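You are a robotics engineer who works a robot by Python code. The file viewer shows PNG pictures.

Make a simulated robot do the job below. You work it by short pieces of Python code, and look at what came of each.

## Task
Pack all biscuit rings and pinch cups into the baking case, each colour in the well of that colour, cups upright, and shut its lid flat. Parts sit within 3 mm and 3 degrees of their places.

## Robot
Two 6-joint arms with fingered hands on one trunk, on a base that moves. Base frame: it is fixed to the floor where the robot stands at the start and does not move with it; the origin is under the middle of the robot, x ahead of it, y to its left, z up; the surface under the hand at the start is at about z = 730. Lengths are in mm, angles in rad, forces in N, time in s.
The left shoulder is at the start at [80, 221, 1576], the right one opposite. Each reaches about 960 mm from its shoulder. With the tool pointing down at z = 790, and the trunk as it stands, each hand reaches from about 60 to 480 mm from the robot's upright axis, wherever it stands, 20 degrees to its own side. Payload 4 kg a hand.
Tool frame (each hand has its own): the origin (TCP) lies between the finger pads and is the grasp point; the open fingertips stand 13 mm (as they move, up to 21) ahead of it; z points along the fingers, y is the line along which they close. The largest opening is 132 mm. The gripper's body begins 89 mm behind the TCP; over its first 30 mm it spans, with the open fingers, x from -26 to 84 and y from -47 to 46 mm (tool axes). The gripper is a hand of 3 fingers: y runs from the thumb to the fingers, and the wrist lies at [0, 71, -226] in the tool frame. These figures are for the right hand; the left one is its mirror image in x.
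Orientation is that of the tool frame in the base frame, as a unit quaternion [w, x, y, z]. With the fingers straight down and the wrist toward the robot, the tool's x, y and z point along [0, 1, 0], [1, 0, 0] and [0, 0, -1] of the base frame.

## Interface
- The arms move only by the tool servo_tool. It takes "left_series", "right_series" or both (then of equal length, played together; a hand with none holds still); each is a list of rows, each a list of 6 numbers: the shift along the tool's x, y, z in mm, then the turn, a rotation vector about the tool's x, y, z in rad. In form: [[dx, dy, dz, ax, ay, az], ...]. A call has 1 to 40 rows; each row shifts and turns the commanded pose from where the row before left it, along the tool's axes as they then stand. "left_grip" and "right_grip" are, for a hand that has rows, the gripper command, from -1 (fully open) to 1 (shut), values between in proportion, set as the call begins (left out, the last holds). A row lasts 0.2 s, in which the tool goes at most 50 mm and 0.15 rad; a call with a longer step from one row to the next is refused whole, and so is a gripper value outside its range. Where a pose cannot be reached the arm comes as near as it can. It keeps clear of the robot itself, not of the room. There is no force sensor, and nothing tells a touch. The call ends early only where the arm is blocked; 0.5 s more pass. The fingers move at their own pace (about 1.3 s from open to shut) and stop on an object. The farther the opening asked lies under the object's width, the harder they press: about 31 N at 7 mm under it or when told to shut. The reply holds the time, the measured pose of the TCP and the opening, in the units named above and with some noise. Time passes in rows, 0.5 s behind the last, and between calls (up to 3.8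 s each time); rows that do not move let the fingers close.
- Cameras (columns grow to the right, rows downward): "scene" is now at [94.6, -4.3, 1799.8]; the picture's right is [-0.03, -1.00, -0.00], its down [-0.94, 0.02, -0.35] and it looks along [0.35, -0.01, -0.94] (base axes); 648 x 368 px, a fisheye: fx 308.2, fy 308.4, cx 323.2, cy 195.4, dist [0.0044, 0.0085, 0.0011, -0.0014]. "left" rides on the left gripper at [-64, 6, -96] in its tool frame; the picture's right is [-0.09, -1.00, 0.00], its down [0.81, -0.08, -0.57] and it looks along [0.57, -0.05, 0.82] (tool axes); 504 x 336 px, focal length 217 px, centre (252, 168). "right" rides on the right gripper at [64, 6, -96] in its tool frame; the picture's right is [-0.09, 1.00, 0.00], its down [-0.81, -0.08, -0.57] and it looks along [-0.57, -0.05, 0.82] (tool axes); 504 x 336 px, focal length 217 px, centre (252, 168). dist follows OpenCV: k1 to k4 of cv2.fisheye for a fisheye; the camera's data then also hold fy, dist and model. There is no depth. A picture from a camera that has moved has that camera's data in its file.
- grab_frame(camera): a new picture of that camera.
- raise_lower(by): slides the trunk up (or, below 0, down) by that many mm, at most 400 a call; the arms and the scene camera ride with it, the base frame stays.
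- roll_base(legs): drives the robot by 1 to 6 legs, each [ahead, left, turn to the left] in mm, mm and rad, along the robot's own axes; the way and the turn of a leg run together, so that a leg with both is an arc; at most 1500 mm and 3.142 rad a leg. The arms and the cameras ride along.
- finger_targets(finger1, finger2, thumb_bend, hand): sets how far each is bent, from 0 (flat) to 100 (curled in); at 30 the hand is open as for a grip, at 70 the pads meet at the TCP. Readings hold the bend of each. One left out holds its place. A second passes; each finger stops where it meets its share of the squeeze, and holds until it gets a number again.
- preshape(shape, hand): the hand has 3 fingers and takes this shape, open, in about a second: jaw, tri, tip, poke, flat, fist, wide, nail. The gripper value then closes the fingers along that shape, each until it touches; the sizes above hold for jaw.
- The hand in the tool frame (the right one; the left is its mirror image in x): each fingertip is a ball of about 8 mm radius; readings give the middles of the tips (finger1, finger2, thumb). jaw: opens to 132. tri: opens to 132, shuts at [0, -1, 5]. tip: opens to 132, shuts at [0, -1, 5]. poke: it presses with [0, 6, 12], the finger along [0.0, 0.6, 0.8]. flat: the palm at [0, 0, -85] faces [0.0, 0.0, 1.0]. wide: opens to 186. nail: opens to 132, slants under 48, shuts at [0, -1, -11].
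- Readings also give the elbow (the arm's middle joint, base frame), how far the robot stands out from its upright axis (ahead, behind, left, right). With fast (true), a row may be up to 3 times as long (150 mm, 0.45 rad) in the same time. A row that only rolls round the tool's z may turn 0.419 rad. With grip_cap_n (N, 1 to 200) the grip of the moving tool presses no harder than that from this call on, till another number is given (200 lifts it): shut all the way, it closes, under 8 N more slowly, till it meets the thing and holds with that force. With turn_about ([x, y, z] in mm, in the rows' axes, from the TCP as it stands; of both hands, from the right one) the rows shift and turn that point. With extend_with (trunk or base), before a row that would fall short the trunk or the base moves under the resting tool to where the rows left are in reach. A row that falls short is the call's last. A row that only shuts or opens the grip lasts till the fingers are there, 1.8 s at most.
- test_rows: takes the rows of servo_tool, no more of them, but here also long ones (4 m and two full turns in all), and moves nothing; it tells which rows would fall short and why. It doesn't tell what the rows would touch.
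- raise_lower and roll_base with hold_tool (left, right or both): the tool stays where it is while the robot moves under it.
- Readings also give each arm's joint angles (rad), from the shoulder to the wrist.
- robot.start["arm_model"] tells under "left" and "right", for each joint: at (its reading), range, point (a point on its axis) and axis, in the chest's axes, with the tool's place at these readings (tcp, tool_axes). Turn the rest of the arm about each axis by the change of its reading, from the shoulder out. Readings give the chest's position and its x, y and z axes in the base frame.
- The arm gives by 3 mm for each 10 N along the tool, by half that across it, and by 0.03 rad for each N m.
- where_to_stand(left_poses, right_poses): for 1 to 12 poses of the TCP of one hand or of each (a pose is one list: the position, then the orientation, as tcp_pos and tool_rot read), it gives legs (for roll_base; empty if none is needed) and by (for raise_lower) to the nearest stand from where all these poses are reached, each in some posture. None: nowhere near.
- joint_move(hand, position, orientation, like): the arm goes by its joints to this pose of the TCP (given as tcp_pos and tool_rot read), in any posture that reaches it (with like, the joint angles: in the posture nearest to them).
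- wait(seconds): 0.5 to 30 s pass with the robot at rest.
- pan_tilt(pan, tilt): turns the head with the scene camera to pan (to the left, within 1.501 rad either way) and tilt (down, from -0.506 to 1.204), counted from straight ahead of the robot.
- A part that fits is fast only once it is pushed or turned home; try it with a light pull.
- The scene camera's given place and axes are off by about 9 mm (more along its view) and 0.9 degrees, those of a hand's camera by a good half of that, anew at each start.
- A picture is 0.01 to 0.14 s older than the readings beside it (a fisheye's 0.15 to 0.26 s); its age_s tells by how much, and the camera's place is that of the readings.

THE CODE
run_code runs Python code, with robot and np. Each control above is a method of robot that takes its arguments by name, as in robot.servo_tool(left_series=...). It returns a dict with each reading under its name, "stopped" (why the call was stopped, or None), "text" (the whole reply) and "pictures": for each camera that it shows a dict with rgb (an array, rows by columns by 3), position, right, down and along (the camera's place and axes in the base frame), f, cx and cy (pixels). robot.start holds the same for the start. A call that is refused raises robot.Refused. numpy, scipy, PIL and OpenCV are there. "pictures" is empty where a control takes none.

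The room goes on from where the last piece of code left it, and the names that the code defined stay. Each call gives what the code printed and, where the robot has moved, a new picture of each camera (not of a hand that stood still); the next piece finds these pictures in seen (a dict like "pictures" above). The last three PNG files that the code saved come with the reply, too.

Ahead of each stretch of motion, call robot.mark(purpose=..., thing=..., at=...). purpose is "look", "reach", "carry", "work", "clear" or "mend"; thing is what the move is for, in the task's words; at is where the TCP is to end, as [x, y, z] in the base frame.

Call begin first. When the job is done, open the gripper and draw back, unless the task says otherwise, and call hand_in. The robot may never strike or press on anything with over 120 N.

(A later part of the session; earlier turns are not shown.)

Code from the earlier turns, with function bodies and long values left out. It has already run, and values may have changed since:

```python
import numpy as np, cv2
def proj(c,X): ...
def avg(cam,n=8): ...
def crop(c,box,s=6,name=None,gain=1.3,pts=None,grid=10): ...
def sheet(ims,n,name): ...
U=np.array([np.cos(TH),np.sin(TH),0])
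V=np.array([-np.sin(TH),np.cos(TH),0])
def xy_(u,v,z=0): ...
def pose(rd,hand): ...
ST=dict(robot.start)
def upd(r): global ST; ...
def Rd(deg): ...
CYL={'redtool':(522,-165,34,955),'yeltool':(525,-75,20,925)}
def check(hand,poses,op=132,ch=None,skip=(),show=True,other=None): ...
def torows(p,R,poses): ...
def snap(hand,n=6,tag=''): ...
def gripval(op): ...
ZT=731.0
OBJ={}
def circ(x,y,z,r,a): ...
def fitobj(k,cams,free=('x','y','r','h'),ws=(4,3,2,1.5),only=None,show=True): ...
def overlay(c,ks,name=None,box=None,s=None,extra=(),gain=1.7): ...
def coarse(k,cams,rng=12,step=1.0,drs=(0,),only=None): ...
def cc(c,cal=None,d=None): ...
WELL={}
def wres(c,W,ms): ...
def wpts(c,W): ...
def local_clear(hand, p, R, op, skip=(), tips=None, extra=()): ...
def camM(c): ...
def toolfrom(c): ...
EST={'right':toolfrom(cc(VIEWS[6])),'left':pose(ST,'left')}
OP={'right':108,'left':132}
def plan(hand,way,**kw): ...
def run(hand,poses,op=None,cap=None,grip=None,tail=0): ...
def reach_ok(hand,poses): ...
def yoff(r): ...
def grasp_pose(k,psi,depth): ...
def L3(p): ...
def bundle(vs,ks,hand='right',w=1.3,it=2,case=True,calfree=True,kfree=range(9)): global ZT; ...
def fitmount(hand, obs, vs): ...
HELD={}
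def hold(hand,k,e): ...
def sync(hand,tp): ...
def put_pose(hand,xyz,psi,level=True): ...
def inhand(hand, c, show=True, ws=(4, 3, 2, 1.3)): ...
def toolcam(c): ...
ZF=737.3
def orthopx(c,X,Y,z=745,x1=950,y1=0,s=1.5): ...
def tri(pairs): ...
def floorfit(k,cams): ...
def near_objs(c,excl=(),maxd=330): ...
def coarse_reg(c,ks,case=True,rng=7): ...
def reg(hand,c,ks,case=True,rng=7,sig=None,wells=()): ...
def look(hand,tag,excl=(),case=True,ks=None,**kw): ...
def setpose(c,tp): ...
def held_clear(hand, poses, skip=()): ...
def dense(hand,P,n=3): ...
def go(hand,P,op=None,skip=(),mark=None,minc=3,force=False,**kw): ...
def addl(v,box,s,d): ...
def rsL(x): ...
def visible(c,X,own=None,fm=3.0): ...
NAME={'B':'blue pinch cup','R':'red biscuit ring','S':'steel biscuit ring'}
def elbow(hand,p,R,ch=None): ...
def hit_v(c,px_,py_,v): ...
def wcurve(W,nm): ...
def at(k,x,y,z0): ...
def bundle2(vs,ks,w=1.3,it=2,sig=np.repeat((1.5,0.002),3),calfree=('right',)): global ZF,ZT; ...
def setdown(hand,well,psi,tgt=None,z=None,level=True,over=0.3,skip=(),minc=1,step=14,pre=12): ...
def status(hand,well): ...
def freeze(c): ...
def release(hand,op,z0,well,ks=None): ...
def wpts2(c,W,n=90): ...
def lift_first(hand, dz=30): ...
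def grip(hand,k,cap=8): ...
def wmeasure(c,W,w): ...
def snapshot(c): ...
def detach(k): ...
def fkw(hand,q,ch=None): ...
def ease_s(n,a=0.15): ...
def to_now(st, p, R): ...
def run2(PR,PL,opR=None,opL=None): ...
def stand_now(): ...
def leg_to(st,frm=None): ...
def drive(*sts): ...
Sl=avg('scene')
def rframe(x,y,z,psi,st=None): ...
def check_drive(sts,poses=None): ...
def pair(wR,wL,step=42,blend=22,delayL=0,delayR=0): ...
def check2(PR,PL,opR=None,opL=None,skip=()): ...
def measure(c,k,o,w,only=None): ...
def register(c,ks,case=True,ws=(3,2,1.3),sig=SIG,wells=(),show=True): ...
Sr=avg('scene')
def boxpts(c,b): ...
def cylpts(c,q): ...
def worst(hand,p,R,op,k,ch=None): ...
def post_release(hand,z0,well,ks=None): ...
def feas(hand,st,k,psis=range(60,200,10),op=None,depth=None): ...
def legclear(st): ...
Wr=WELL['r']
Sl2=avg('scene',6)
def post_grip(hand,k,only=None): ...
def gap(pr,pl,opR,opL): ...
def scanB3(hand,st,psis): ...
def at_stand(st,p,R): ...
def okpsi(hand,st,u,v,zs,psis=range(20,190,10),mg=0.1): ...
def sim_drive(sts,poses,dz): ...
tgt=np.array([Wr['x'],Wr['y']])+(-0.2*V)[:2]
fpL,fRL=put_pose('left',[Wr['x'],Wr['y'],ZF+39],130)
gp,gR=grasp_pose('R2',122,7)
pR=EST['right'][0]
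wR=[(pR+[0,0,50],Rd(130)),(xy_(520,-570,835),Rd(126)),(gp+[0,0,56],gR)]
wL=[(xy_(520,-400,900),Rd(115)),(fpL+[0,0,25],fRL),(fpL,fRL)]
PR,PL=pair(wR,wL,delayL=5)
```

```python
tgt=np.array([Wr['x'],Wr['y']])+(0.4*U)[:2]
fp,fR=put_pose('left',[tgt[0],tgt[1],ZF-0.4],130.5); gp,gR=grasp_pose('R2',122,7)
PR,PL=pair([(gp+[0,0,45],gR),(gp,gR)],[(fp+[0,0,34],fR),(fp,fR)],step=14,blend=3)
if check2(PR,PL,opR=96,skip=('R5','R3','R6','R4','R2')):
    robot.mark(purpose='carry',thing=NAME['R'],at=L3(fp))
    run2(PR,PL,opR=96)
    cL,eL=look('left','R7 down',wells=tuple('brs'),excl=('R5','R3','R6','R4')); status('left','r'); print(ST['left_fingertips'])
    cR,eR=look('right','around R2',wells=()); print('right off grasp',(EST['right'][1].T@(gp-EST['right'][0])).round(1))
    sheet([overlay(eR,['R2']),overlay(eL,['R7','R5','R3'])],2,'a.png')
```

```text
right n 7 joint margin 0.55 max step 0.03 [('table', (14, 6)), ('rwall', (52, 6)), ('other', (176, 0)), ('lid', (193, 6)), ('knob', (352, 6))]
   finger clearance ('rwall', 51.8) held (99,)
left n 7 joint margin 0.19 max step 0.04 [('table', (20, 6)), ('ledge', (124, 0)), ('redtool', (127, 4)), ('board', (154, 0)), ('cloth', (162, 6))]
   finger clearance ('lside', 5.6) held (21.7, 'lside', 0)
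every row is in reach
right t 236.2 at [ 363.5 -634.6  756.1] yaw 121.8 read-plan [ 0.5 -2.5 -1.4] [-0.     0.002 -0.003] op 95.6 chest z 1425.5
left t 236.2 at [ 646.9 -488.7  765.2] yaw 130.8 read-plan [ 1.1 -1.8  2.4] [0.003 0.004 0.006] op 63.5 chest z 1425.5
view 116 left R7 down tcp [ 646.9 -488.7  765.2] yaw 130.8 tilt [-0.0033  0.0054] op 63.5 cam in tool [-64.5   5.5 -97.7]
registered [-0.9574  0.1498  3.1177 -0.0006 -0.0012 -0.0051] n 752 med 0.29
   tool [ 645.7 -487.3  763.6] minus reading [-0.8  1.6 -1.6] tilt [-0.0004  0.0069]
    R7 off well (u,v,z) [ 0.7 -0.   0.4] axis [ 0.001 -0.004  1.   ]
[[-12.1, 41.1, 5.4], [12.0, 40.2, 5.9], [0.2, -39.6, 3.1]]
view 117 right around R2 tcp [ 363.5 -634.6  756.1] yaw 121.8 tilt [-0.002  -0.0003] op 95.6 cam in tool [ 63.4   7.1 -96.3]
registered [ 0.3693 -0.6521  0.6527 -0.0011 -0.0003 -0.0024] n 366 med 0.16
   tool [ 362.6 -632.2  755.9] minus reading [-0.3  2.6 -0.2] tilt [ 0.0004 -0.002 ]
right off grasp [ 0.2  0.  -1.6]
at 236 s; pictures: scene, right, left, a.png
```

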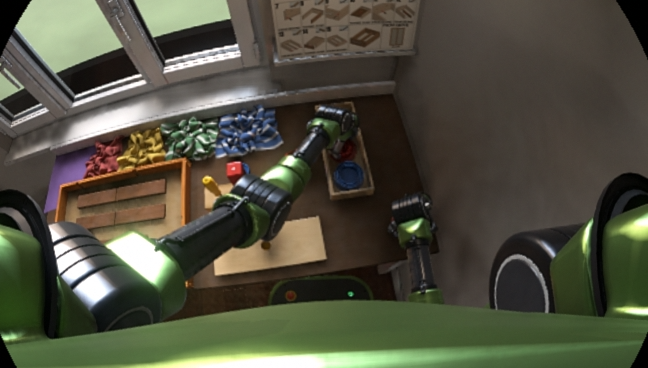

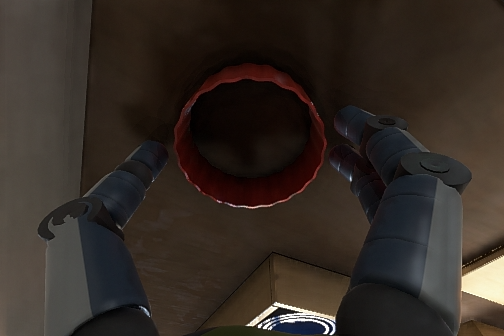

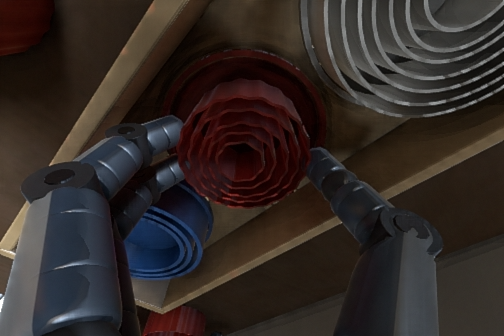

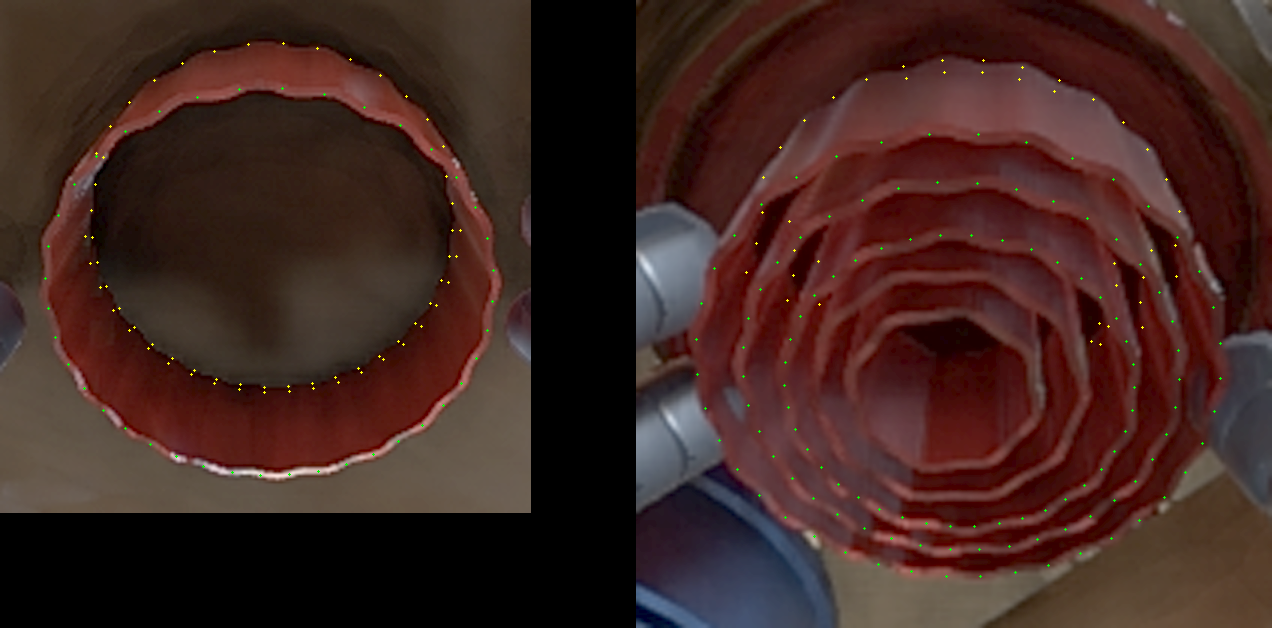

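```python
robot.mark(purpose='reach',thing=NAME['R'],at=L3(EST['right'][0]))
r=upd(robot.servo_tool(right_series=[[0.]*6],left_series=[[0.]*6],left_grip=gripval(76),right_grip=1.0,grip_cap_n=9)); OP['left']=76
print(ST['clock'],ST['left_opening'],ST['right_opening'])
cR,eR=post_grip('right','R2'); cL,eL=post_release('left',ZF,'r')
sheet([overlay(eR,['R2']),overlay(eL,['R7','R5'])],2,'a.png')
print(scanB3('left',stand_now(),range(60,120,10)))
gpL,gRL=grasp_pose('B3',80,5)
for k in ('redtool','yeltool','block'): worst('left',gpL,gRL,68,k)
```

```text
237.6 75.6 74.9
   tips [[12.7, 47.0, 4.2], [-11.8, 47.5, 5.4], [0.4, -45.5, 3.8]] op 74.9
view 118 right R2 gripped tcp [ 363.5 -634.5  756. ] yaw 121.8 tilt [-0.002  -0.0003] op 74.9 cam in tool [ 63.4   7.  -96.2]
R2 xy 191.4 -702.8 uv [ 362.4 -631.9] d 81.3 h 29.9 z0 729.6 t 1.6 n 195 med 0.10
held R2 bottom in tool [ 0.   0.4 26.3] axis [ 0.    -0.002 -1.   ]
view 119 left R7 released tcp [ 646.9 -488.7  765.2] yaw 130.7 tilt [-0.0033  0.0054] op 75.6 cam in tool [-64.7   5.7 -97.2]
registered [-0.4798  0.2453  2.526   0.0018 -0.0034 -0.0056] n 1144 med 0.21
   tool [ 646.3 -486.9  763.5] minus reading [-0.1  2.  -1.7] tilt [0.0005 0.0101]
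R7 xy 503.3 -633.7 uv [ 646.8 -486.3] d 70.3 h 30.0 z0 737.2 t 1.6 n 122 med 0.24
   >> R7 off well (u,v) [1.  0.1] tips [[-12.0, 46.4, 4.7], [12.6, 45.3, 5.2], [0.1, -46.6, 3.8]]
[(60, 0.07, 23, 34, 12), (70, 0.15, 23, 28, 19), (80, 0.24, 20, 24, 27), (90, 0.34, 18, 22, 36), (100, 0.45, 16, 18, 39), (110, 0.55, 14, 13, 30)]
redtool 20 sphere 82 of 91 [ 539.7  -77.7 1002.5] r 46.57142857142857 in tool [  91.   47. -255.]
yeltool 24 sphere 82 of 91 [ 539.7  -77.7 1002.5] r 46.57142857142857 in tool [  91.   47. -255.]
block 43 sphere 57 of 91 [ 611.5 -193.3  795.2] r 10.5 in tool [  0. -54. -48.]
at 238 s; pictures: scene, right, left, a.png
```

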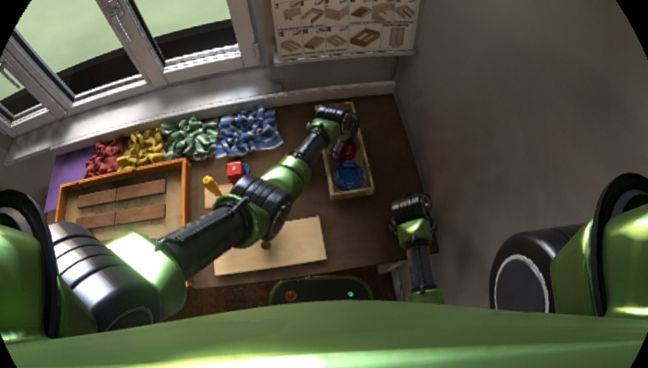

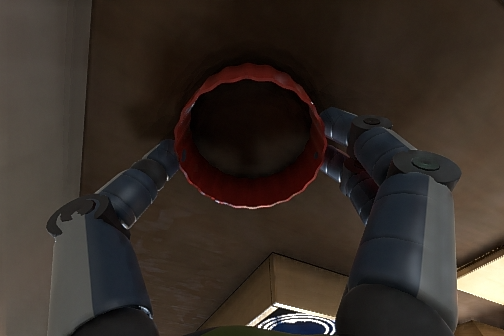

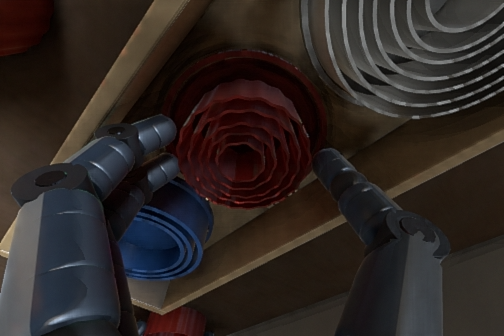

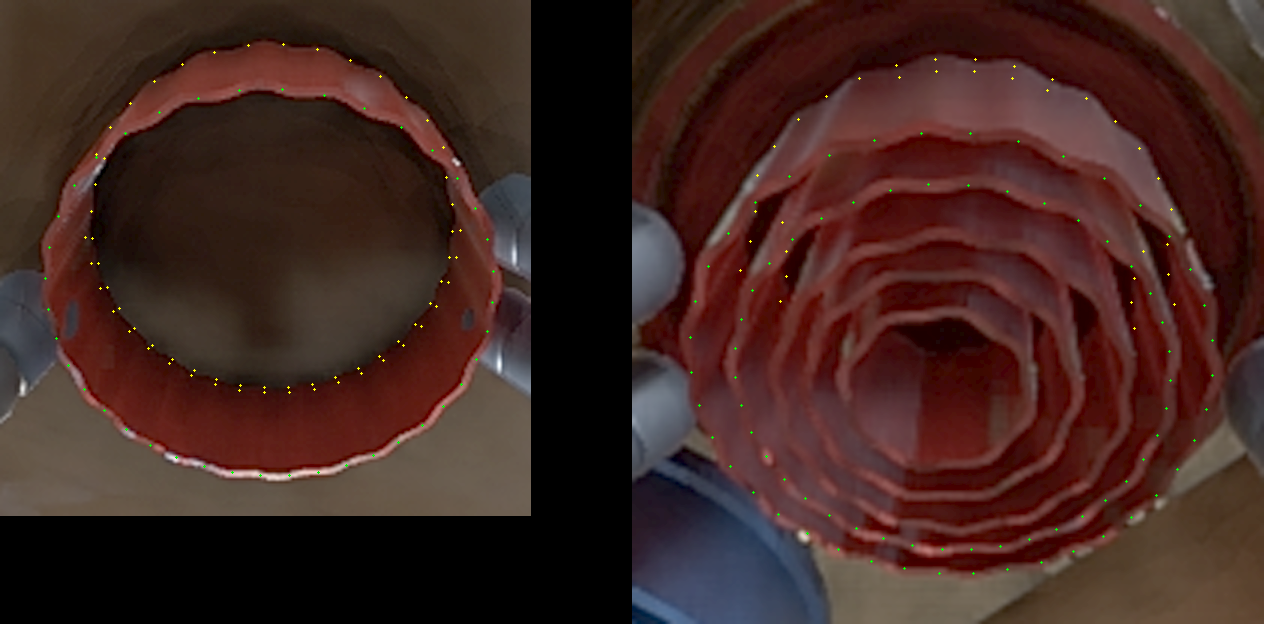

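```python
def cylpts(c):
    out=[]
    for k in ('redtool','yeltool'):
        u,v,r_,z=CYL[k]; x,y,_=xy_(u,v); out.append((proj(c,circ(x,y,z,r_,np.linspace(0,6.28,24))),(0,255,0))); out.append((proj(c,circ(x,y,z-80,r_,np.linspace(0,6.28,24))),(0,255,255)))
    return out
Sn=avg('scene',6); Sn['hand']='scene'; s1=cc(Sn); s2=cc(Sl); s3=cc(Sr); s4=cc(Sl2)
def boxaround(c,w=45):
    q=proj(c,xy_(515,-120,930)); return (int(max(q[0]-w,0)),int(max(q[1]-w,0)),int(min(q[0]+w,c['rgb'].shape[1])),int(min(q[1]+w,c['rgb'].shape[0])))
sheet([crop(c,boxaround(c),6,None,1.4,cylpts(c),0) for c in (s1,s2,s3)],3,'a.png')
```

```text
at 238 s; pictures: a.png
```

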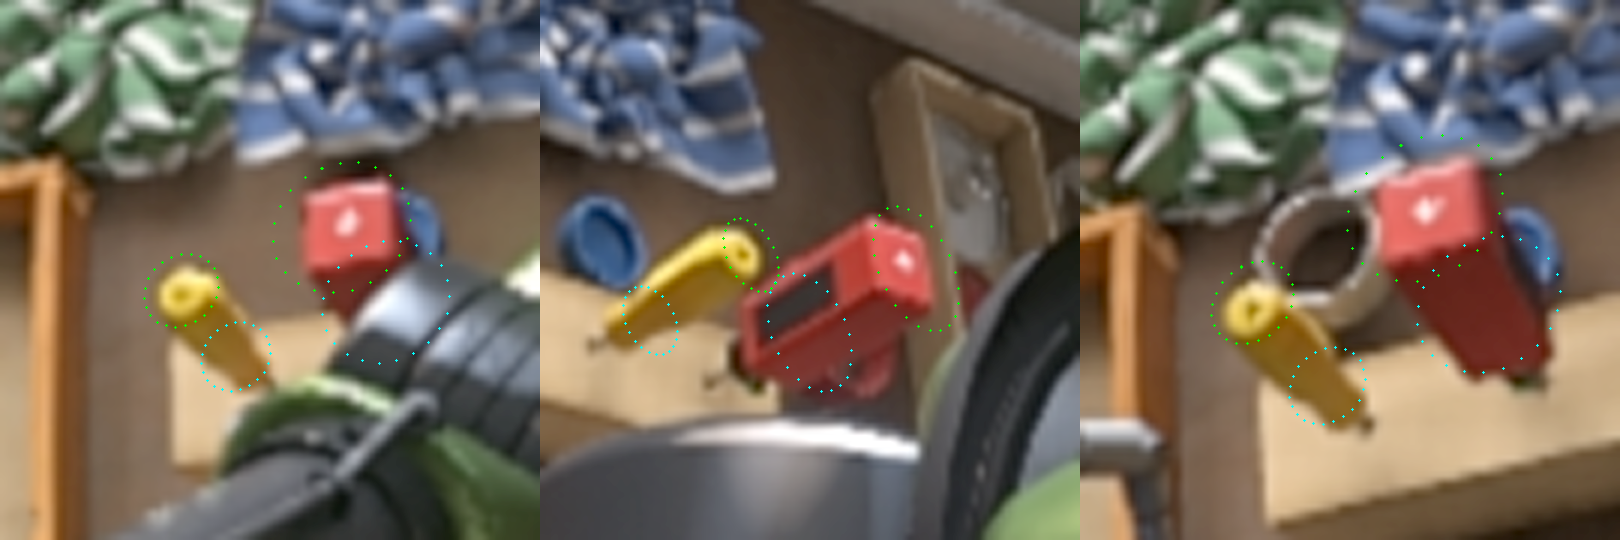

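```python
pL=EST['left'][0]; pR=EST['right'][0]
fpR,fRR=put_pose('right',[Wr['x'],Wr['y'],ZF+38],139); gpL,gRL=grasp_pose('B3',82,5)
wL=[(pL+[0,0,50],Rd(129)),(xy_(640,-350,855),Rd(108)),(xy_(630,-200,850),Rd(88)),(gpL+[0,0,62],gRL)]
wR=[(pR+[0,0,74],Rd(122)),(xy_(560,-540,832),Rd(133)),(fpR+[0,0,14],fRR),(fpR,fRR)]
PR,PL=pair(wR,wL,delayR=1); ok=check2(PR,PL,opL=70,skip=('R7','R5','R3'))
```

```text
right n 15 joint margin 0.52 max step 0.13 [('table', (13, 0)), ('rwall', (55, 3)), ('ledge', (140, 13)), ('board', (164, 13)), ('lid', (170, 8))]
   finger clearance ('lside', 21.0) held (7.9, 'R4', 44)
left n 15 joint margin 0.22 max step 0.15 [('table', (26, 0)), ('redtool', (39, 12)), ('cloth', (47, 14)), ('block', (48, 14)), ('cloth2', (61, 14))]
   finger clearance ('lside', 3.7) held (99,)
every row is in reach
at 238 s; pictures: scene
```

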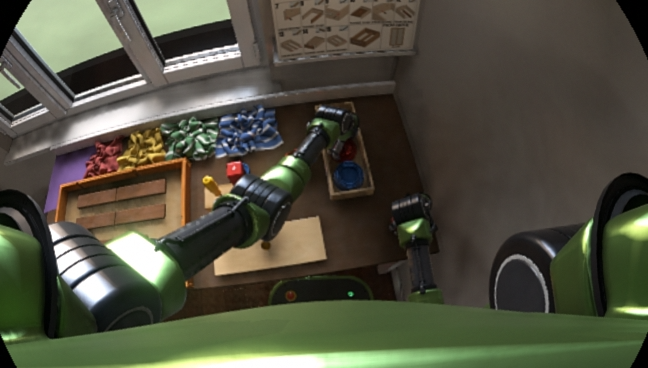

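```python
robot.mark(purpose='carry',thing=NAME['R'],at=L3(fpR-[0,0,38]))
run2(PR,PL)
cR,eR=look('right','R2 over R7',wells=tuple('brs')); status('right','r')
cL=snap('left',tag='over B3'); eL=cc(cL); b3=dict(OBJ['B3']); coarse('B3',[eL],5,0.5); fitobj('B3',[eL],free=('x','y','r','h','t'),ws=(2.5,1.8,1.3))
sheet([overlay(eR,['R2','R7']),overlay(eL,['B3'])],2,'a.png')
```

```text
right t 242.0 at [ 647.7 -489.2  803. ] yaw 139.0 read-plan [ 1.  -2.9  1.5] [ 0.001 -0.003  0.001] op 74.6 chest z 1424.1
left t 242.0 at [ 620.5 -142.   808.2] yaw 81.8 read-plan [-0.9 -2.  -1. ] [-0.011 -0.004 -0.004] op 75.6 chest z 1424.1
view 120 right R2 over R7 tcp [ 647.7 -489.2  803. ] yaw 139.0 tilt [ 0.0044 -0.0007] op 74.6 cam in tool [ 63.1   7.  -94.6]
registered [ 0.2337  0.2724 -1.1235  0.0016  0.0002  0.0005] n 1269 med 0.14
   tool [ 646.1 -487.6  802.8] minus reading [-1.2  2.  -0.2] tilt [ 0.0031 -0.0032]
    R2 off well (u,v,z) [ 0.1 -1.  39.3] axis [-0.002  0.001  1.   ]
view 121 left over B3 tcp [ 620.5 -142.   808.2] yaw 81.8 tilt [ 0.0039 -0.011 ] op 75.6 cam in tool [-65.4   8.6 -97.1]
B3 xy 566.7 -289.4 uv [ 621.3 -137.3] d 55.5 h 17.8 z0 729.6 t 3.5 n 161 med 0.07
at 242 s; pictures: scene, right, left, a.png
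```

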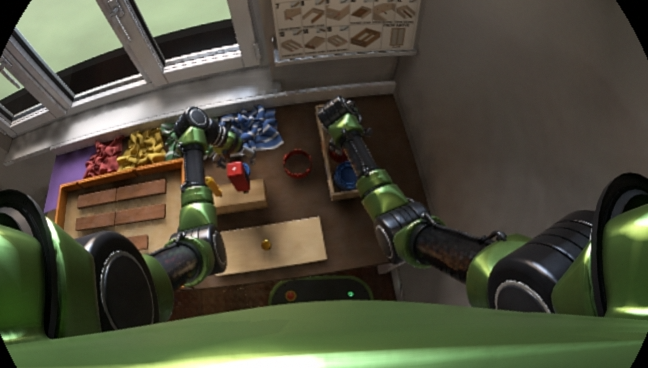

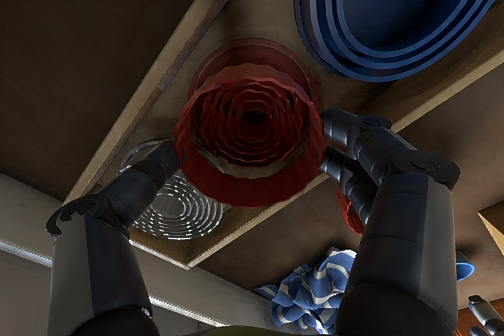

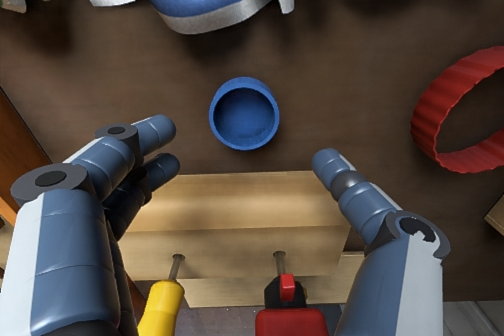

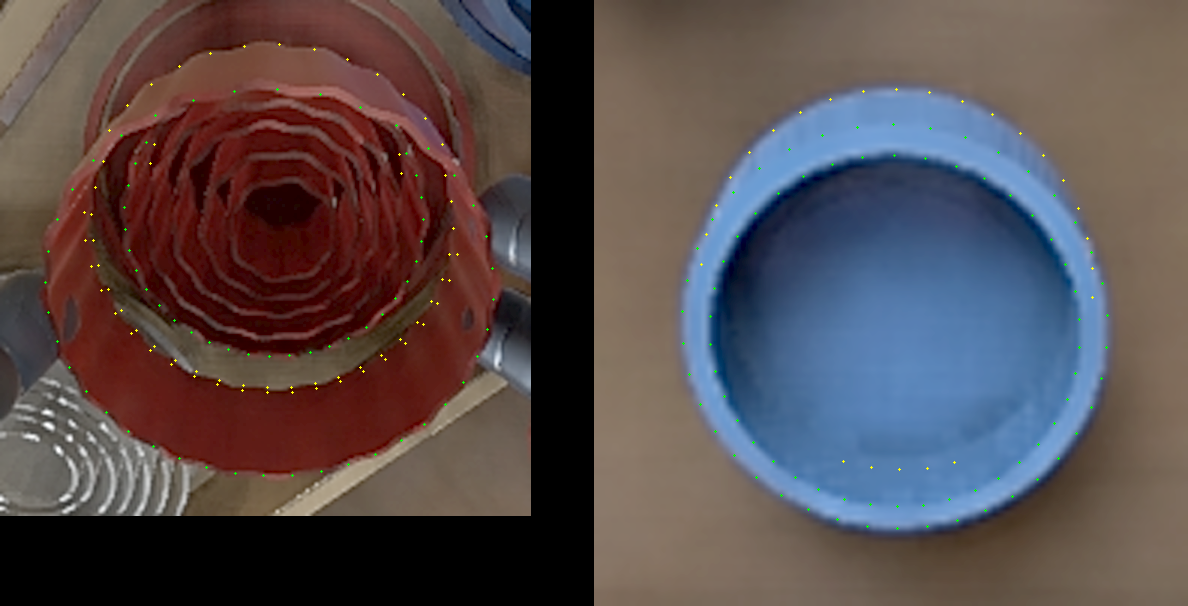

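```python
OBJ['B3'].update(r=27.3,h=17.4,t=3.35,z0=ZT); fitobj('B3',[eL],free=('x','y'),ws=(2,1.5)); eL=reg('left',cL,['B3'],case=False,rng=3)
tgt=np.array([Wr['x'],Wr['y']])+(0.4*U)[:2]
fp,fR=put_pose('right',[tgt[0],tgt[1],ZF-0.4],139); gpL,gRL=grasp_pose('B3',82,4.5)
PR,PL=pair([(fp+[0,0,34],fR),(fp,fR)],[(gpL+[0,0,44],gRL),(gpL,gRL)],step=15,blend=3)
if check2(PR,PL,opL=68,skip=('R7','R5','R3','R6','R4','B3')):
    robot.mark(purpose='carry',thing=NAME['R'],at=L3(fp))
    run2(PR,PL,opL=68)
    cR,eR=look('right','R2 down',wells=tuple('brs'),excl=('R7','R5','R3','R6','R4')); status('right','r'); print(ST['right_fingertips'])
    cL=snap('left',tag='around B3'); eL=reg('left',cL,['B3'],case=False,rng=4); print('left off grasp',(EST['left'][1].T@(gpL-EST['left'][0])).round(1))
    sheet([overlay(eR,['R2','R7','R5']),overlay(eL,['B3'])],2,'a.png')
```

```text
B3 xy 566.7 -289.5 uv [ 621.3 -137.3] d 54.6 h 17.4 z0 729.6 t 3.4 n 156 med 0.46
registered [-0.024  -0.6324  2.4954  0.0002 -0.0001 -0.0001] n 157 med 0.10
   tool [ 622.5 -138.5  806.3] minus reading [ 2.8  2.9 -1.9] tilt [ 0.0013 -0.0122]
right n 6 joint margin 0.88 max step 0.04 [('table', (20, 5)), ('ledge', (143, 0)), ('rwall', (145, 5)), ('cloth', (165, 5)), ('board', (167, 0))]
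   finger clearance ('lside', 6.5) held (15.5, 'rside', 0)
left n 6 joint margin 0.30 max step 0.05 [('table', (4, 5)), ('redtool', (21, 5)), ('yeltool', (23, 5)), ('cloth', (28, 4)), ('block', (45, 5))]
   finger clearance ('cloth', 28.2) held (99,)
every row is in reach
right t 243.6 at [ 647.7 -486.8  763.2] yaw 139.0 read-plan [ 1.2 -0.5  0.1] [ 0.003 -0.003  0.001] op 74.6 chest z 1424.2
left t 243.6 at [ 620.6 -141.2  750. ] yaw 81.9 read-plan [-1.4 -3.1  2.5] [ 0.002  0.002 -0.002] op 67.7 chest z 1424.2
view 122 right R2 down tcp [ 647.7 -486.8  763.2] yaw 139.0 tilt [0.0038 0.0012] op 74.6 cam in tool [ 64.1   6.9 -96.5]
registered [ 0.0844  0.2142  0.2085  0.001   0.0003 -0.0015] n 812 med 0.16
   tool [ 646.2 -485.8  763.7] minus reading [-1.3  1.4  0.5] tilt [ 0.0021 -0.0019]
    R2 off well (u,v,z) [0.1 0.8 0.2] axis [-0.001  0.     1.   ]
[[11.7, 46.1, 5.2], [-11.3, 46.6, 5.6], [0.4, -45.5, 3.8]]
view 123 left around B3 tcp [ 620.6 -141.2  750. ] yaw 81.9 tilt [-0.0016  0.0024] op 67.7 cam in tool [-63.8   7.1 -95.8]
registered [-1.3604 -0.3883  2.7059 -0.0007 -0.0003 -0.0001] n 248 med 0.10
   tool [ 620.6 -137.2  746.9] minus reading [ 1.   3.8 -3.1] tilt [-0.0034  0.0023]
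left off grasp [-0.7 -0.5 -0.6]
at 244 s; pictures: scene, right, left, a.png
```

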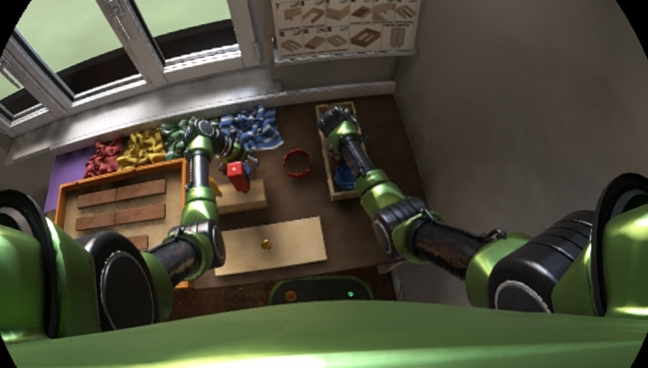

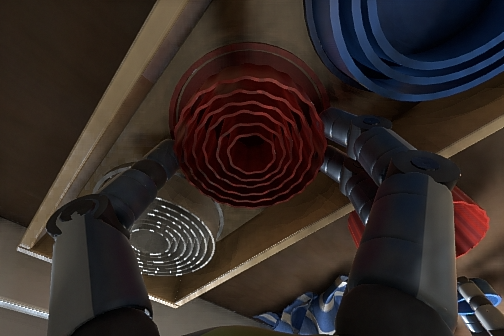

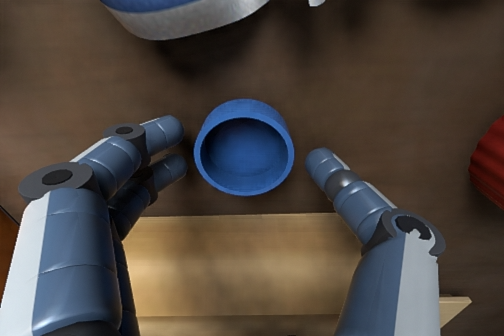

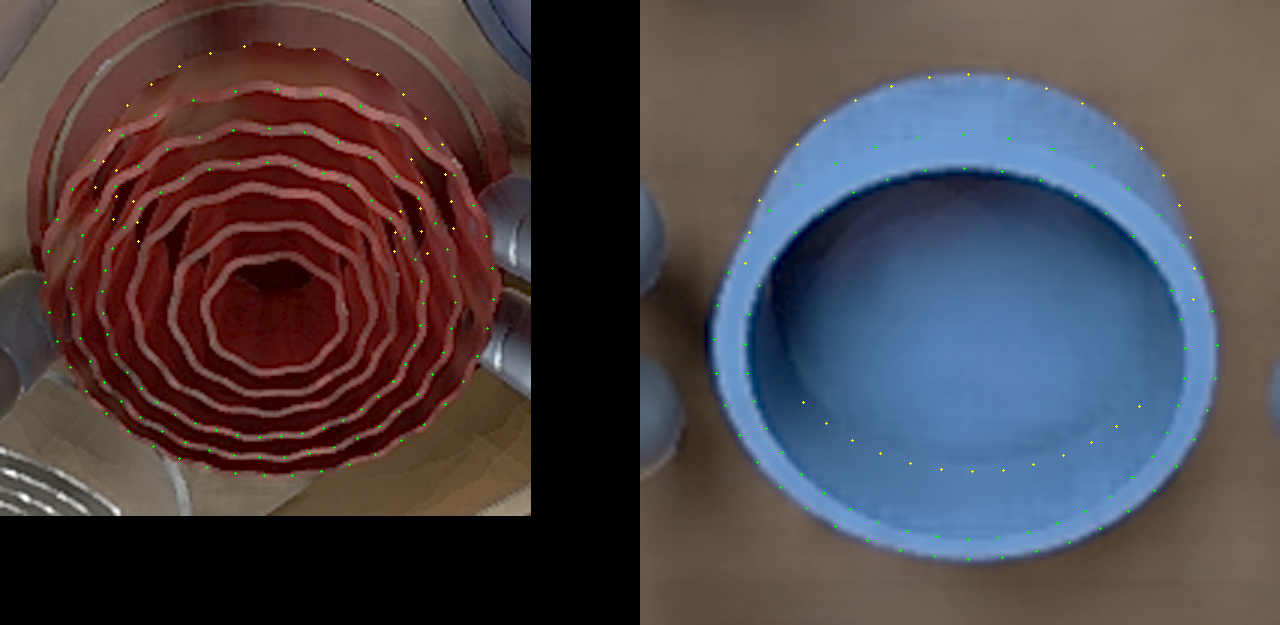

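```python
robot.mark(purpose='reach',thing=NAME['B'],at=L3(EST['left'][0]))
r=upd(robot.servo_tool(right_series=[[0.]*6],left_series=[[0.]*6],right_grip=gripval(86),left_grip=1.0,grip_cap_n=9)); OP['right']=86
print(ST['clock'],ST['left_opening'],ST['right_opening'])
cL,eL=post_grip('left','B3'); cR,eR=post_release('right',ZF,'r')
sheet([overlay(eR,['R2','R7']),overlay(eL,['B3'])],2,'a.png')
for ps in (125,135,145,155):
    p,R=grasp_pose('R1',ps,6); print(ps,end=' '); check('right',[(p+[0,0,z],R) for z in (70,35,0)],106); print(local_clear('right',p,R,106,('R1',)))
for ps in (132,136,140,144,148):
    p=np.array([Wr['x'],Wr['y'],ZF+29]); print(ps,local_clear('right',p,Rd(ps),96,('R1','R2','R7','R5','R3')))
```

```text
245.0 47.9 85.0
   tips [[-11.9, 32.4, 5.3], [11.7, 31.5, 4.9], [-0.3, -32.0, 4.2]] op 47.9
view 124 left B3 gripped tcp [ 620.9 -141.3  749.9] yaw 81.9 tilt [-0.0016  0.0024] op 47.9 cam in tool [-63.8   7.2 -95.8]
B3 xy 566.7 -289.1 uv [ 621.3 -136.9] d 54.6 h 17.4 z0 730.4 t 3.4 n 201 med 0.13
held B3 bottom in tool [-0.7  0.4 16.5] axis [ 0.004  0.001 -1.   ]
view 125 right R2 released tcp [ 647.3 -487.3  762.2] yaw 138.9 tilt [-0.0019 -0.0006] op 85.0 cam in tool [ 63.9   7.1 -96.6]
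registered [-0.0217  0.2587  0.7613  0.0012 -0.0012 -0.0009] n 1350 med 0.15
   tool [ 646.2 -485.4  762.7] minus reading [-0.6  2.1  0.5] tilt [-0.0001 -0.0014]
R2 xy 502.7 -632.6 uv [ 645.9 -485.5] d 81.3 h 29.9 z0 737.2 t 1.6 n 121 med 0.15
   >> R2 off well (u,v) [0.1 0.9] tips [[11.9, 50.8, 5.4], [-12.3, 51.8, 4.8], [-1.0, -51.9, 4.3]]
125 right n 3 joint margin 0.52 max step 0.20 [('table', (15, 2)), ('block', (43, 2)), ('redtool', (46, 2)), ('cloth', (81, 2)), ('lid', (132, 2))]
[('lside', 29.3), ('block', 42.6), ('redtool', 45.6)]
135 right n 3 joint margin 0.62 max step 0.18 [('table', (15, 2)), ('block', (43, 2)), ('redtool', (49, 2)), ('cloth', (85, 2)), ('lid', (125, 2))]
[('lside', 36.6), ('block', 42.7), ('redtool', 48.6)]
145 right n 3 joint margin 0.71 max step 0.17 [('table', (15, 2)), ('block', (47, 1)), ('redtool', (55, 2)), ('cloth', (76, 2)), ('lid', (120, 2))]
[('lside', 45.3), ('block', 47.1), ('redtool', 54.6)]
155 right n 3 joint margin 0.81 max step 0.16 [('table', (15, 2)), ('block', (55, 2)), ('redtool', (63, 2)), ('cloth', (66, 2)), ('lid', (116, 2))]
[('block', 54.7), ('lside', 55.1), ('redtool', 63.0)]
132 [('lside', -0.8), ('rside', 7.0), ('B1', 13.3)]
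136 [('lside', 1.6), ('B1', 9.6), ('rside', 9.9)]
140 [('lside', 4.1), ('B1', 6.1), ('rside', 13.0)]
144 [('B1', 2.9), ('lside', 6.9), ('B2', 10.4)]
148 [('B1', -0.0), ('B2', 7.5), ('S1', 9.5)]
at 245 s; pictures: scene, right, left, a.png
```

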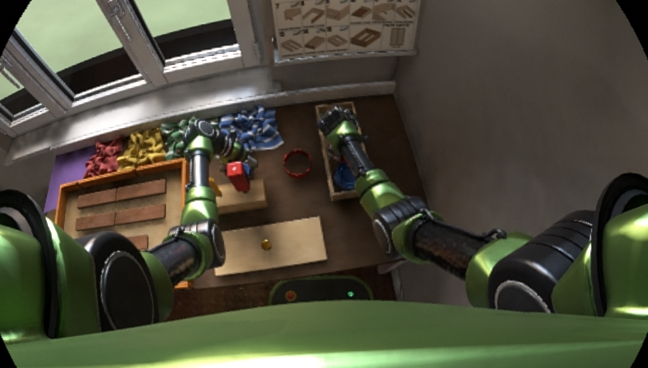

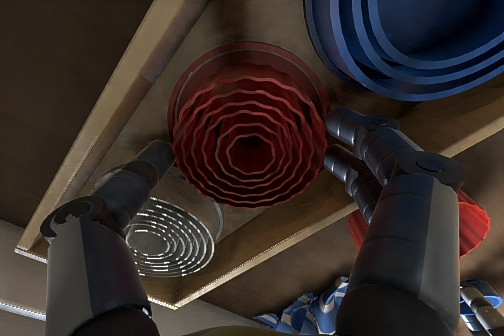

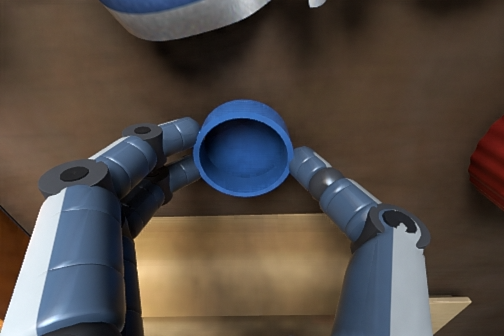

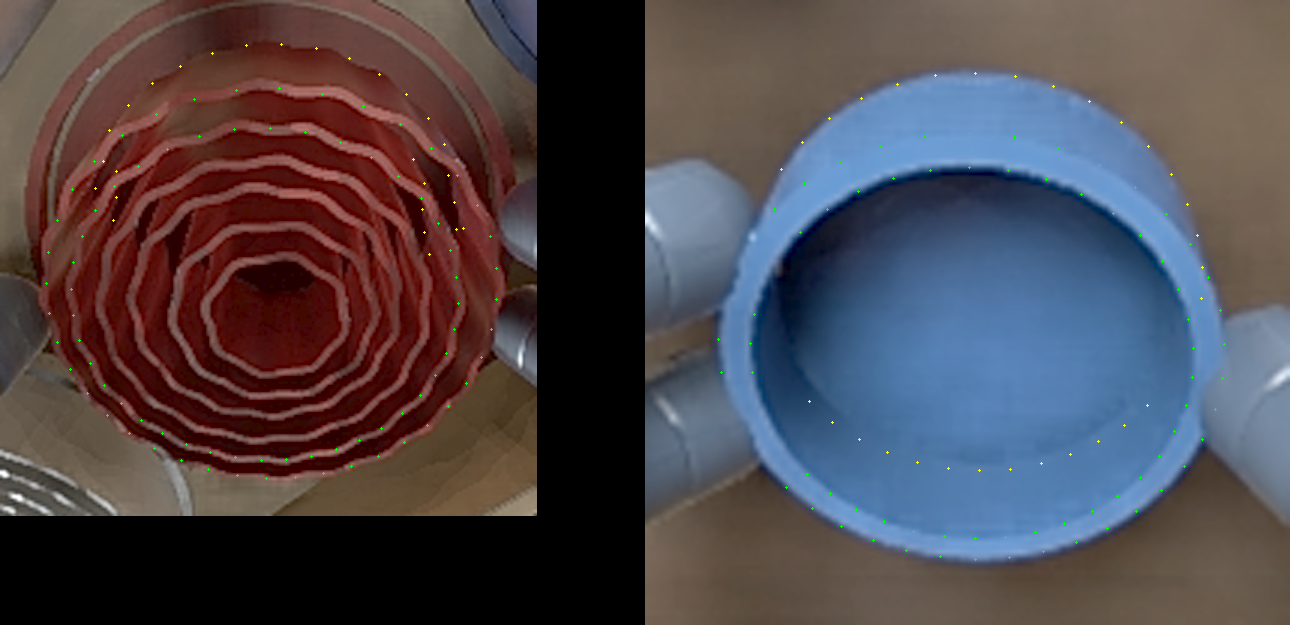

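```python
pL=EST['left'][0]; pR=EST['right'][0]; gp,gR=grasp_pose('R1',141,6)
wL=[(pL+[0,0,60],Rd(82)),(xy_(630,-125,860),Rd(86))]
wR=[(pR+[0,0,50],Rd(139)),(gp+[0,0,54],gR)]
PR,PL=pair(wR,wL,step=36,blend=15)
if check2(PR,PL,skip=('R2','R7','R5','R3')):
    robot.mark(purpose='reach',thing=NAME['R'],at=L3(gp))
    run2(PR,PL)
    cR,eR=look('right','over R1',wells=()); snapshot(cR)
    cL=snap('left',tag='B3 lifted'); b=inhand('left',cL)
    sheet([overlay(eR,['R1']),b],2,'a.png')
```

```text
right n 9 joint margin 0.71 max step 0.10 [('table', (28, 0)), ('block', (53, 8)), ('redtool', (75, 8)), ('cloth', (85, 8)), ('other', (88, 8))]
   finger clearance ('lside', 4.2) held (99,)
left n 9 joint margin 0.20 max step 0.06 [('table', (8, 0)), ('redtool', (23, 0)), ('yeltool', (26, 0)), ('cloth', (30, 0)), ('block', (45, 1))]
   finger clearance ('cloth', 29.6) held (29.4, 'cloth', 8)
every row is in reach
right t 247.4 at [ 615.1 -329.2  814.5] yaw 140.9 read-plan [ 0.2 -1.6  2. ] [ 0.002  0.001 -0.003] op 85.0 chest z 1424.1
left t 247.4 at [ 629.4 -128.4  863.3] yaw 86.3 read-plan [-1.4 -3.1  3.3] [-0.    -0.002  0.005] op 47.9 chest z 1424.1
view 126 right over R1 tcp [ 615.1 -329.2  814.5] yaw 140.9 tilt [-0.0006  0.0019] op 85.0 cam in tool [ 63.8   5.6 -95.1]
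registered [-0.3443  0.6539  0.2408 -0.0003  0.0022  0.0039] n 394 med 0.16
   tool [ 614.9 -328.1  814. ] minus reading [ 0.   1.1 -0.5] tilt [-0.0032  0.0044]
view 127 left B3 lifted tcp [ 629.4 -128.4  863.3] yaw 86.3 tilt [ 0.002  -0.0003] op 47.9 cam in tool [-64.1   6.9 -96.5]
registered [ 0.7746 -0.647  -0.0895 -0.0052 -0.0067 -0.0082] n 212 med 0.13
in hand B3 bottom [-0.7  0.2 16.6] axis [ 0.006  0.008 -1.   ]
at 247 s; pictures: scene, right, left, a.png
```

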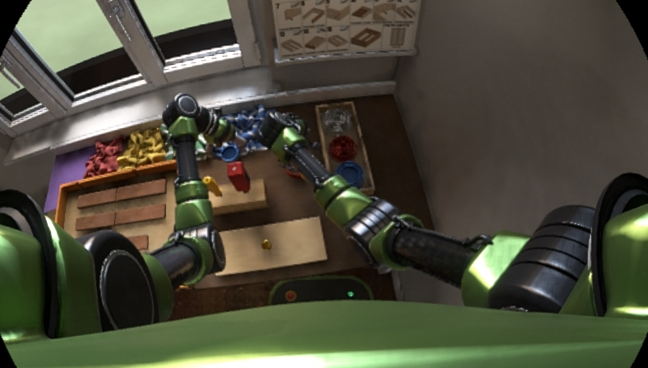

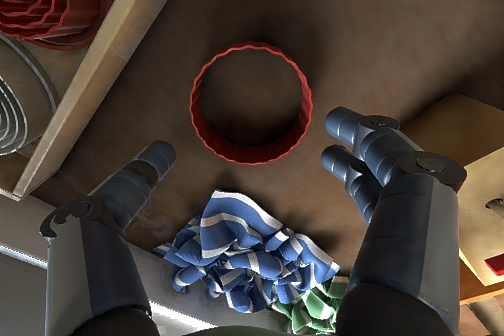

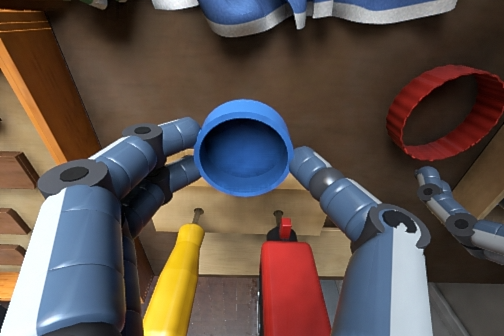

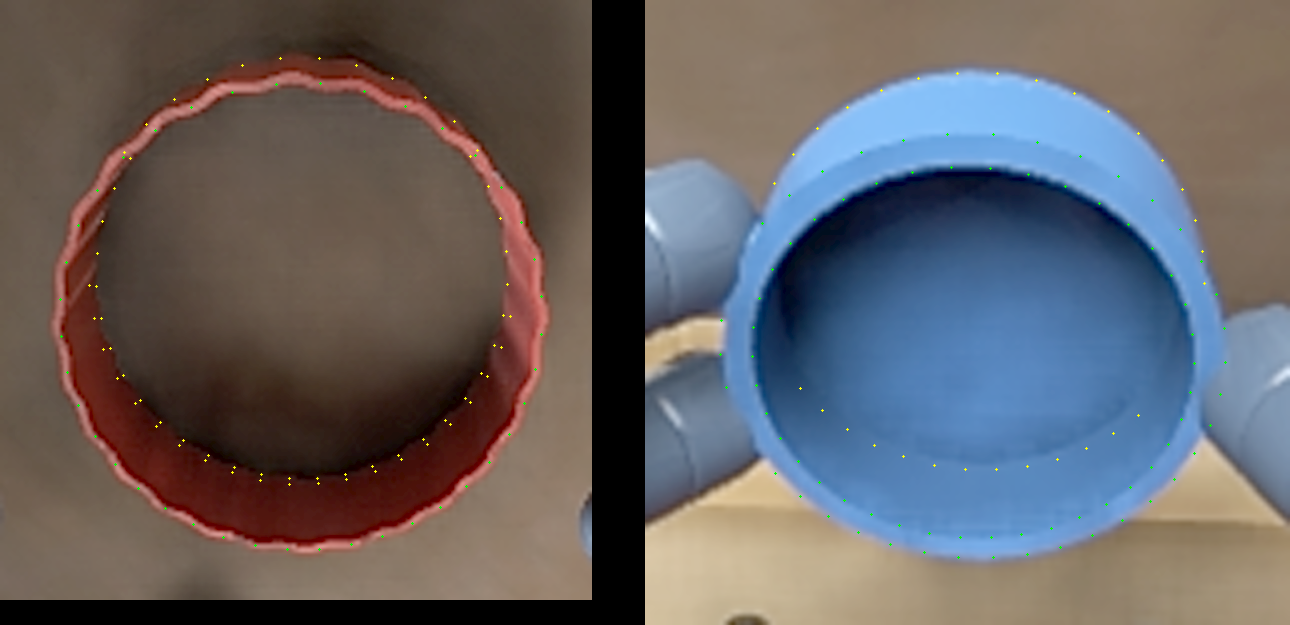

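```python
fitobj('R1',[eR],free=('x','y'),ws=(1.8,1.3)); gp,gR=grasp_pose('R1',141,6.5)
P=plan('right',[(gp+[0,0,40],gR),(gp,gR)],step=16,blend=4)
if go('right',P,op=107,skip=('R1',),mark=('reach',NAME['R'],gp)):
    cR=snap('right',tag='around R1'); eR=reg('right',cR,['R1'],case=False,rng=4); off=EST['right'][1].T@(gp-EST['right'][0]); print('off',off.round(1))
    if np.abs(off[:2]).max()<1.8 and abs(off[2])<2.2:
        run('right',[],grip=1.0,cap=9,tail=1); cR,eR=post_grip('right','R1')
    overlay(eR,['R1'],name='a.png')
print(WELL['r'])
```

```text
R1 xy 511.8 -472.2 uv [ 614.3 -328. ] d 92.4 h 29.9 z0 729.6 t 1.6 n 193 med 0.08
right n 6 joint margin 0.72 max step 0.06 [('table', (15, 5)), ('block', (45, 1)), ('redtool', (52, 5)), ('other', (75, 5)), ('cloth', (80, 3))]
   finger clearance ('lside', 41.1) held clearance (99,)
every row is in reach
right t 249.1 at [ 614.6 -328.9  755.9] yaw 141.0 read-plan [-0.1 -0.8 -2.1] [ 0.004  0.001 -0.001] op 107.0 chest z 1425.1
view 128 right around R1 tcp [ 614.6 -328.9  755.9] yaw 141.0 tilt [-0.0012  0.0038] op 107.0 cam in tool [ 63.3   4.6 -96.3]
registered [ 1.4379  0.3546 -0.1995  0.0002  0.0005  0.0002] n 197 med 0.10
   tool [ 614.2 -327.8  756.7] minus reading [-0.1  1.2  0.8] tilt [-0.0017  0.0003]
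off [ 0.  -0.4 -1.3]
right t 250.5 at [ 614.6 -328.9  755.9] yaw 141.0 read-plan [ 0.2 -1.2 -0.8] [ 0.003 -0.    -0.   ] op 84.5 chest z 1425.1
   tips [[12.0, 53.1, 4.9], [-12.0, 53.0, 5.6], [-0.3, -51.1, 4.3]] op 84.5
view 129 right R1 gripped tcp [ 614.6 -328.9  755.9] yaw 141.0 tilt [-0.0012  0.0038] op 84.5 cam in tool [ 63.4   4.7 -96.2]
R1 xy 510.8 -471.2 uv [ 613.1 -327.2] d 92.4 h 29.9 z0 730.1 t 1.6 n 188 med 0.09
held R1 bottom in tool [ 0.2  1.2 26.6] axis [ 0.001  0.001 -1.   ]
{'x': np.float64(502.3278446489388), 'y': np.float64(-633.505859197854), 'z0': np.float64(737.2104142500859), 'r': np.float64(50.30754395791523), 'rd': np.float64(46.96006400908884), 'h': np.float64(6.021821659965417), 'c': 'r', 't': 2.6}
at 251 s; pictures: scene, right, a.png
```

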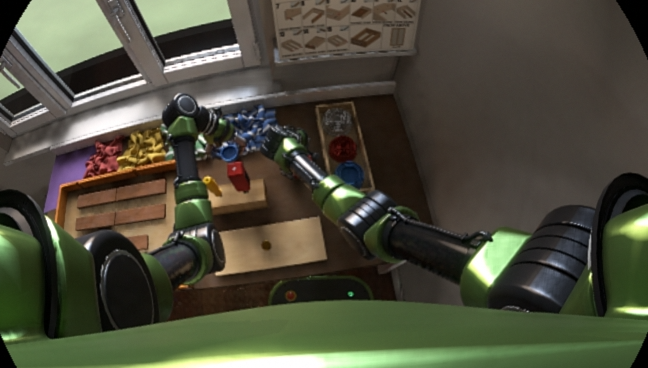

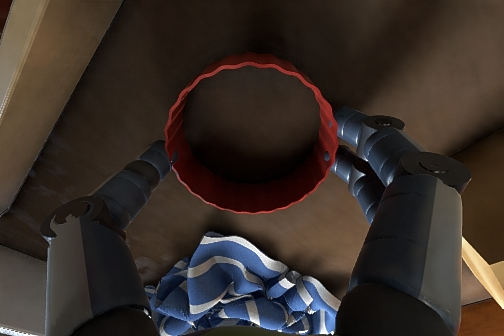

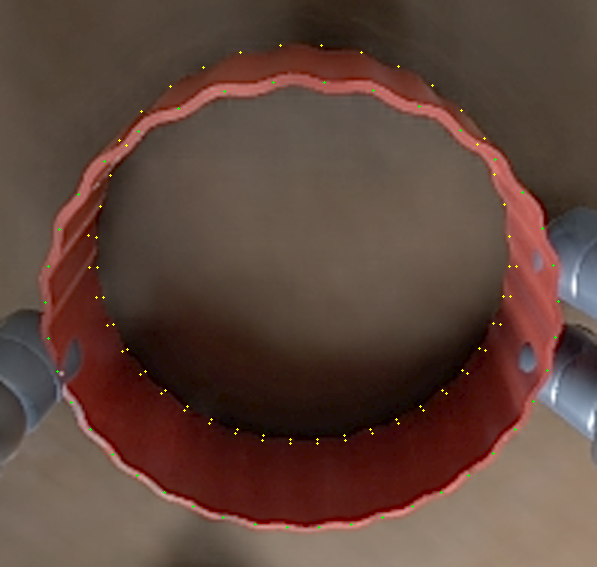

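```python
fp,fR=put_pose('right',[Wr['x'],Wr['y'],ZF+37.5],141); pR=EST['right'][0]
P=plan('right',[(pR+[0,0,66],Rd(141)),(fp+[0,0,21],fR),(fp,fR)],step=30,blend=11)
if go('right',P,mark=('carry',NAME['R'],fp-[0,0,37]),minc=2):
    cR,eR=look('right','R1 over R2',wells=tuple('brs')); h0=dict(HELD['right']); status('right','r'); a=inhand('right',cR); status('right','r')
    sheet([a,overlay(eR,['R1','R2'])],2,'a.png')
```

```text
right n 12 joint margin 0.70 max step 0.11 [('table', (19, 0)), ('block', (49, 1)), ('redtool', (53, 0)), ('other', (75, 0)), ('cloth', (76, 0))]
   finger clearance ('lside', 19.6) held clearance (7.4, 'R4', 35)
every row is in reach
right t 253.4 at [ 648.4 -488.   802.1] yaw 141.0 read-plan [ 1.2 -1.3  0.8] [-0.002 -0.009 -0.001] op 84.2 chest z 1425.1
view 130 right R1 over R2 tcp [ 648.4 -488.   802.1] yaw 141.0 tilt [ 0.0069 -0.0019] op 84.2 cam in tool [ 63.7   6.4 -97.1]
registered [-0.5609 -0.5638  0.4168  0.0011 -0.0002 -0.0004] n 1318 med 0.14
   tool [ 647.3 -487.4  802.8] minus reading [-0.9  0.9  0.7] tilt [ 0.0064 -0.0017]
    R1 off well (u,v,z) [ 0.7 -0.4 39. ] axis [-0.008  0.002  1.   ]
registered [-1.2198 -1.4446  0.6968 -0.0009  0.0062  0.01  ] n 186 med 0.12
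in hand R1 bottom [-0.1  0.7 26. ] axis [-0.007  0.006 -1.   ]
    R1 off well (u,v,z) [ 1.2 -0.5 39.6] axis [-0.004  0.011  1.   ]
at 253 s; pictures: scene, right, a.png
```

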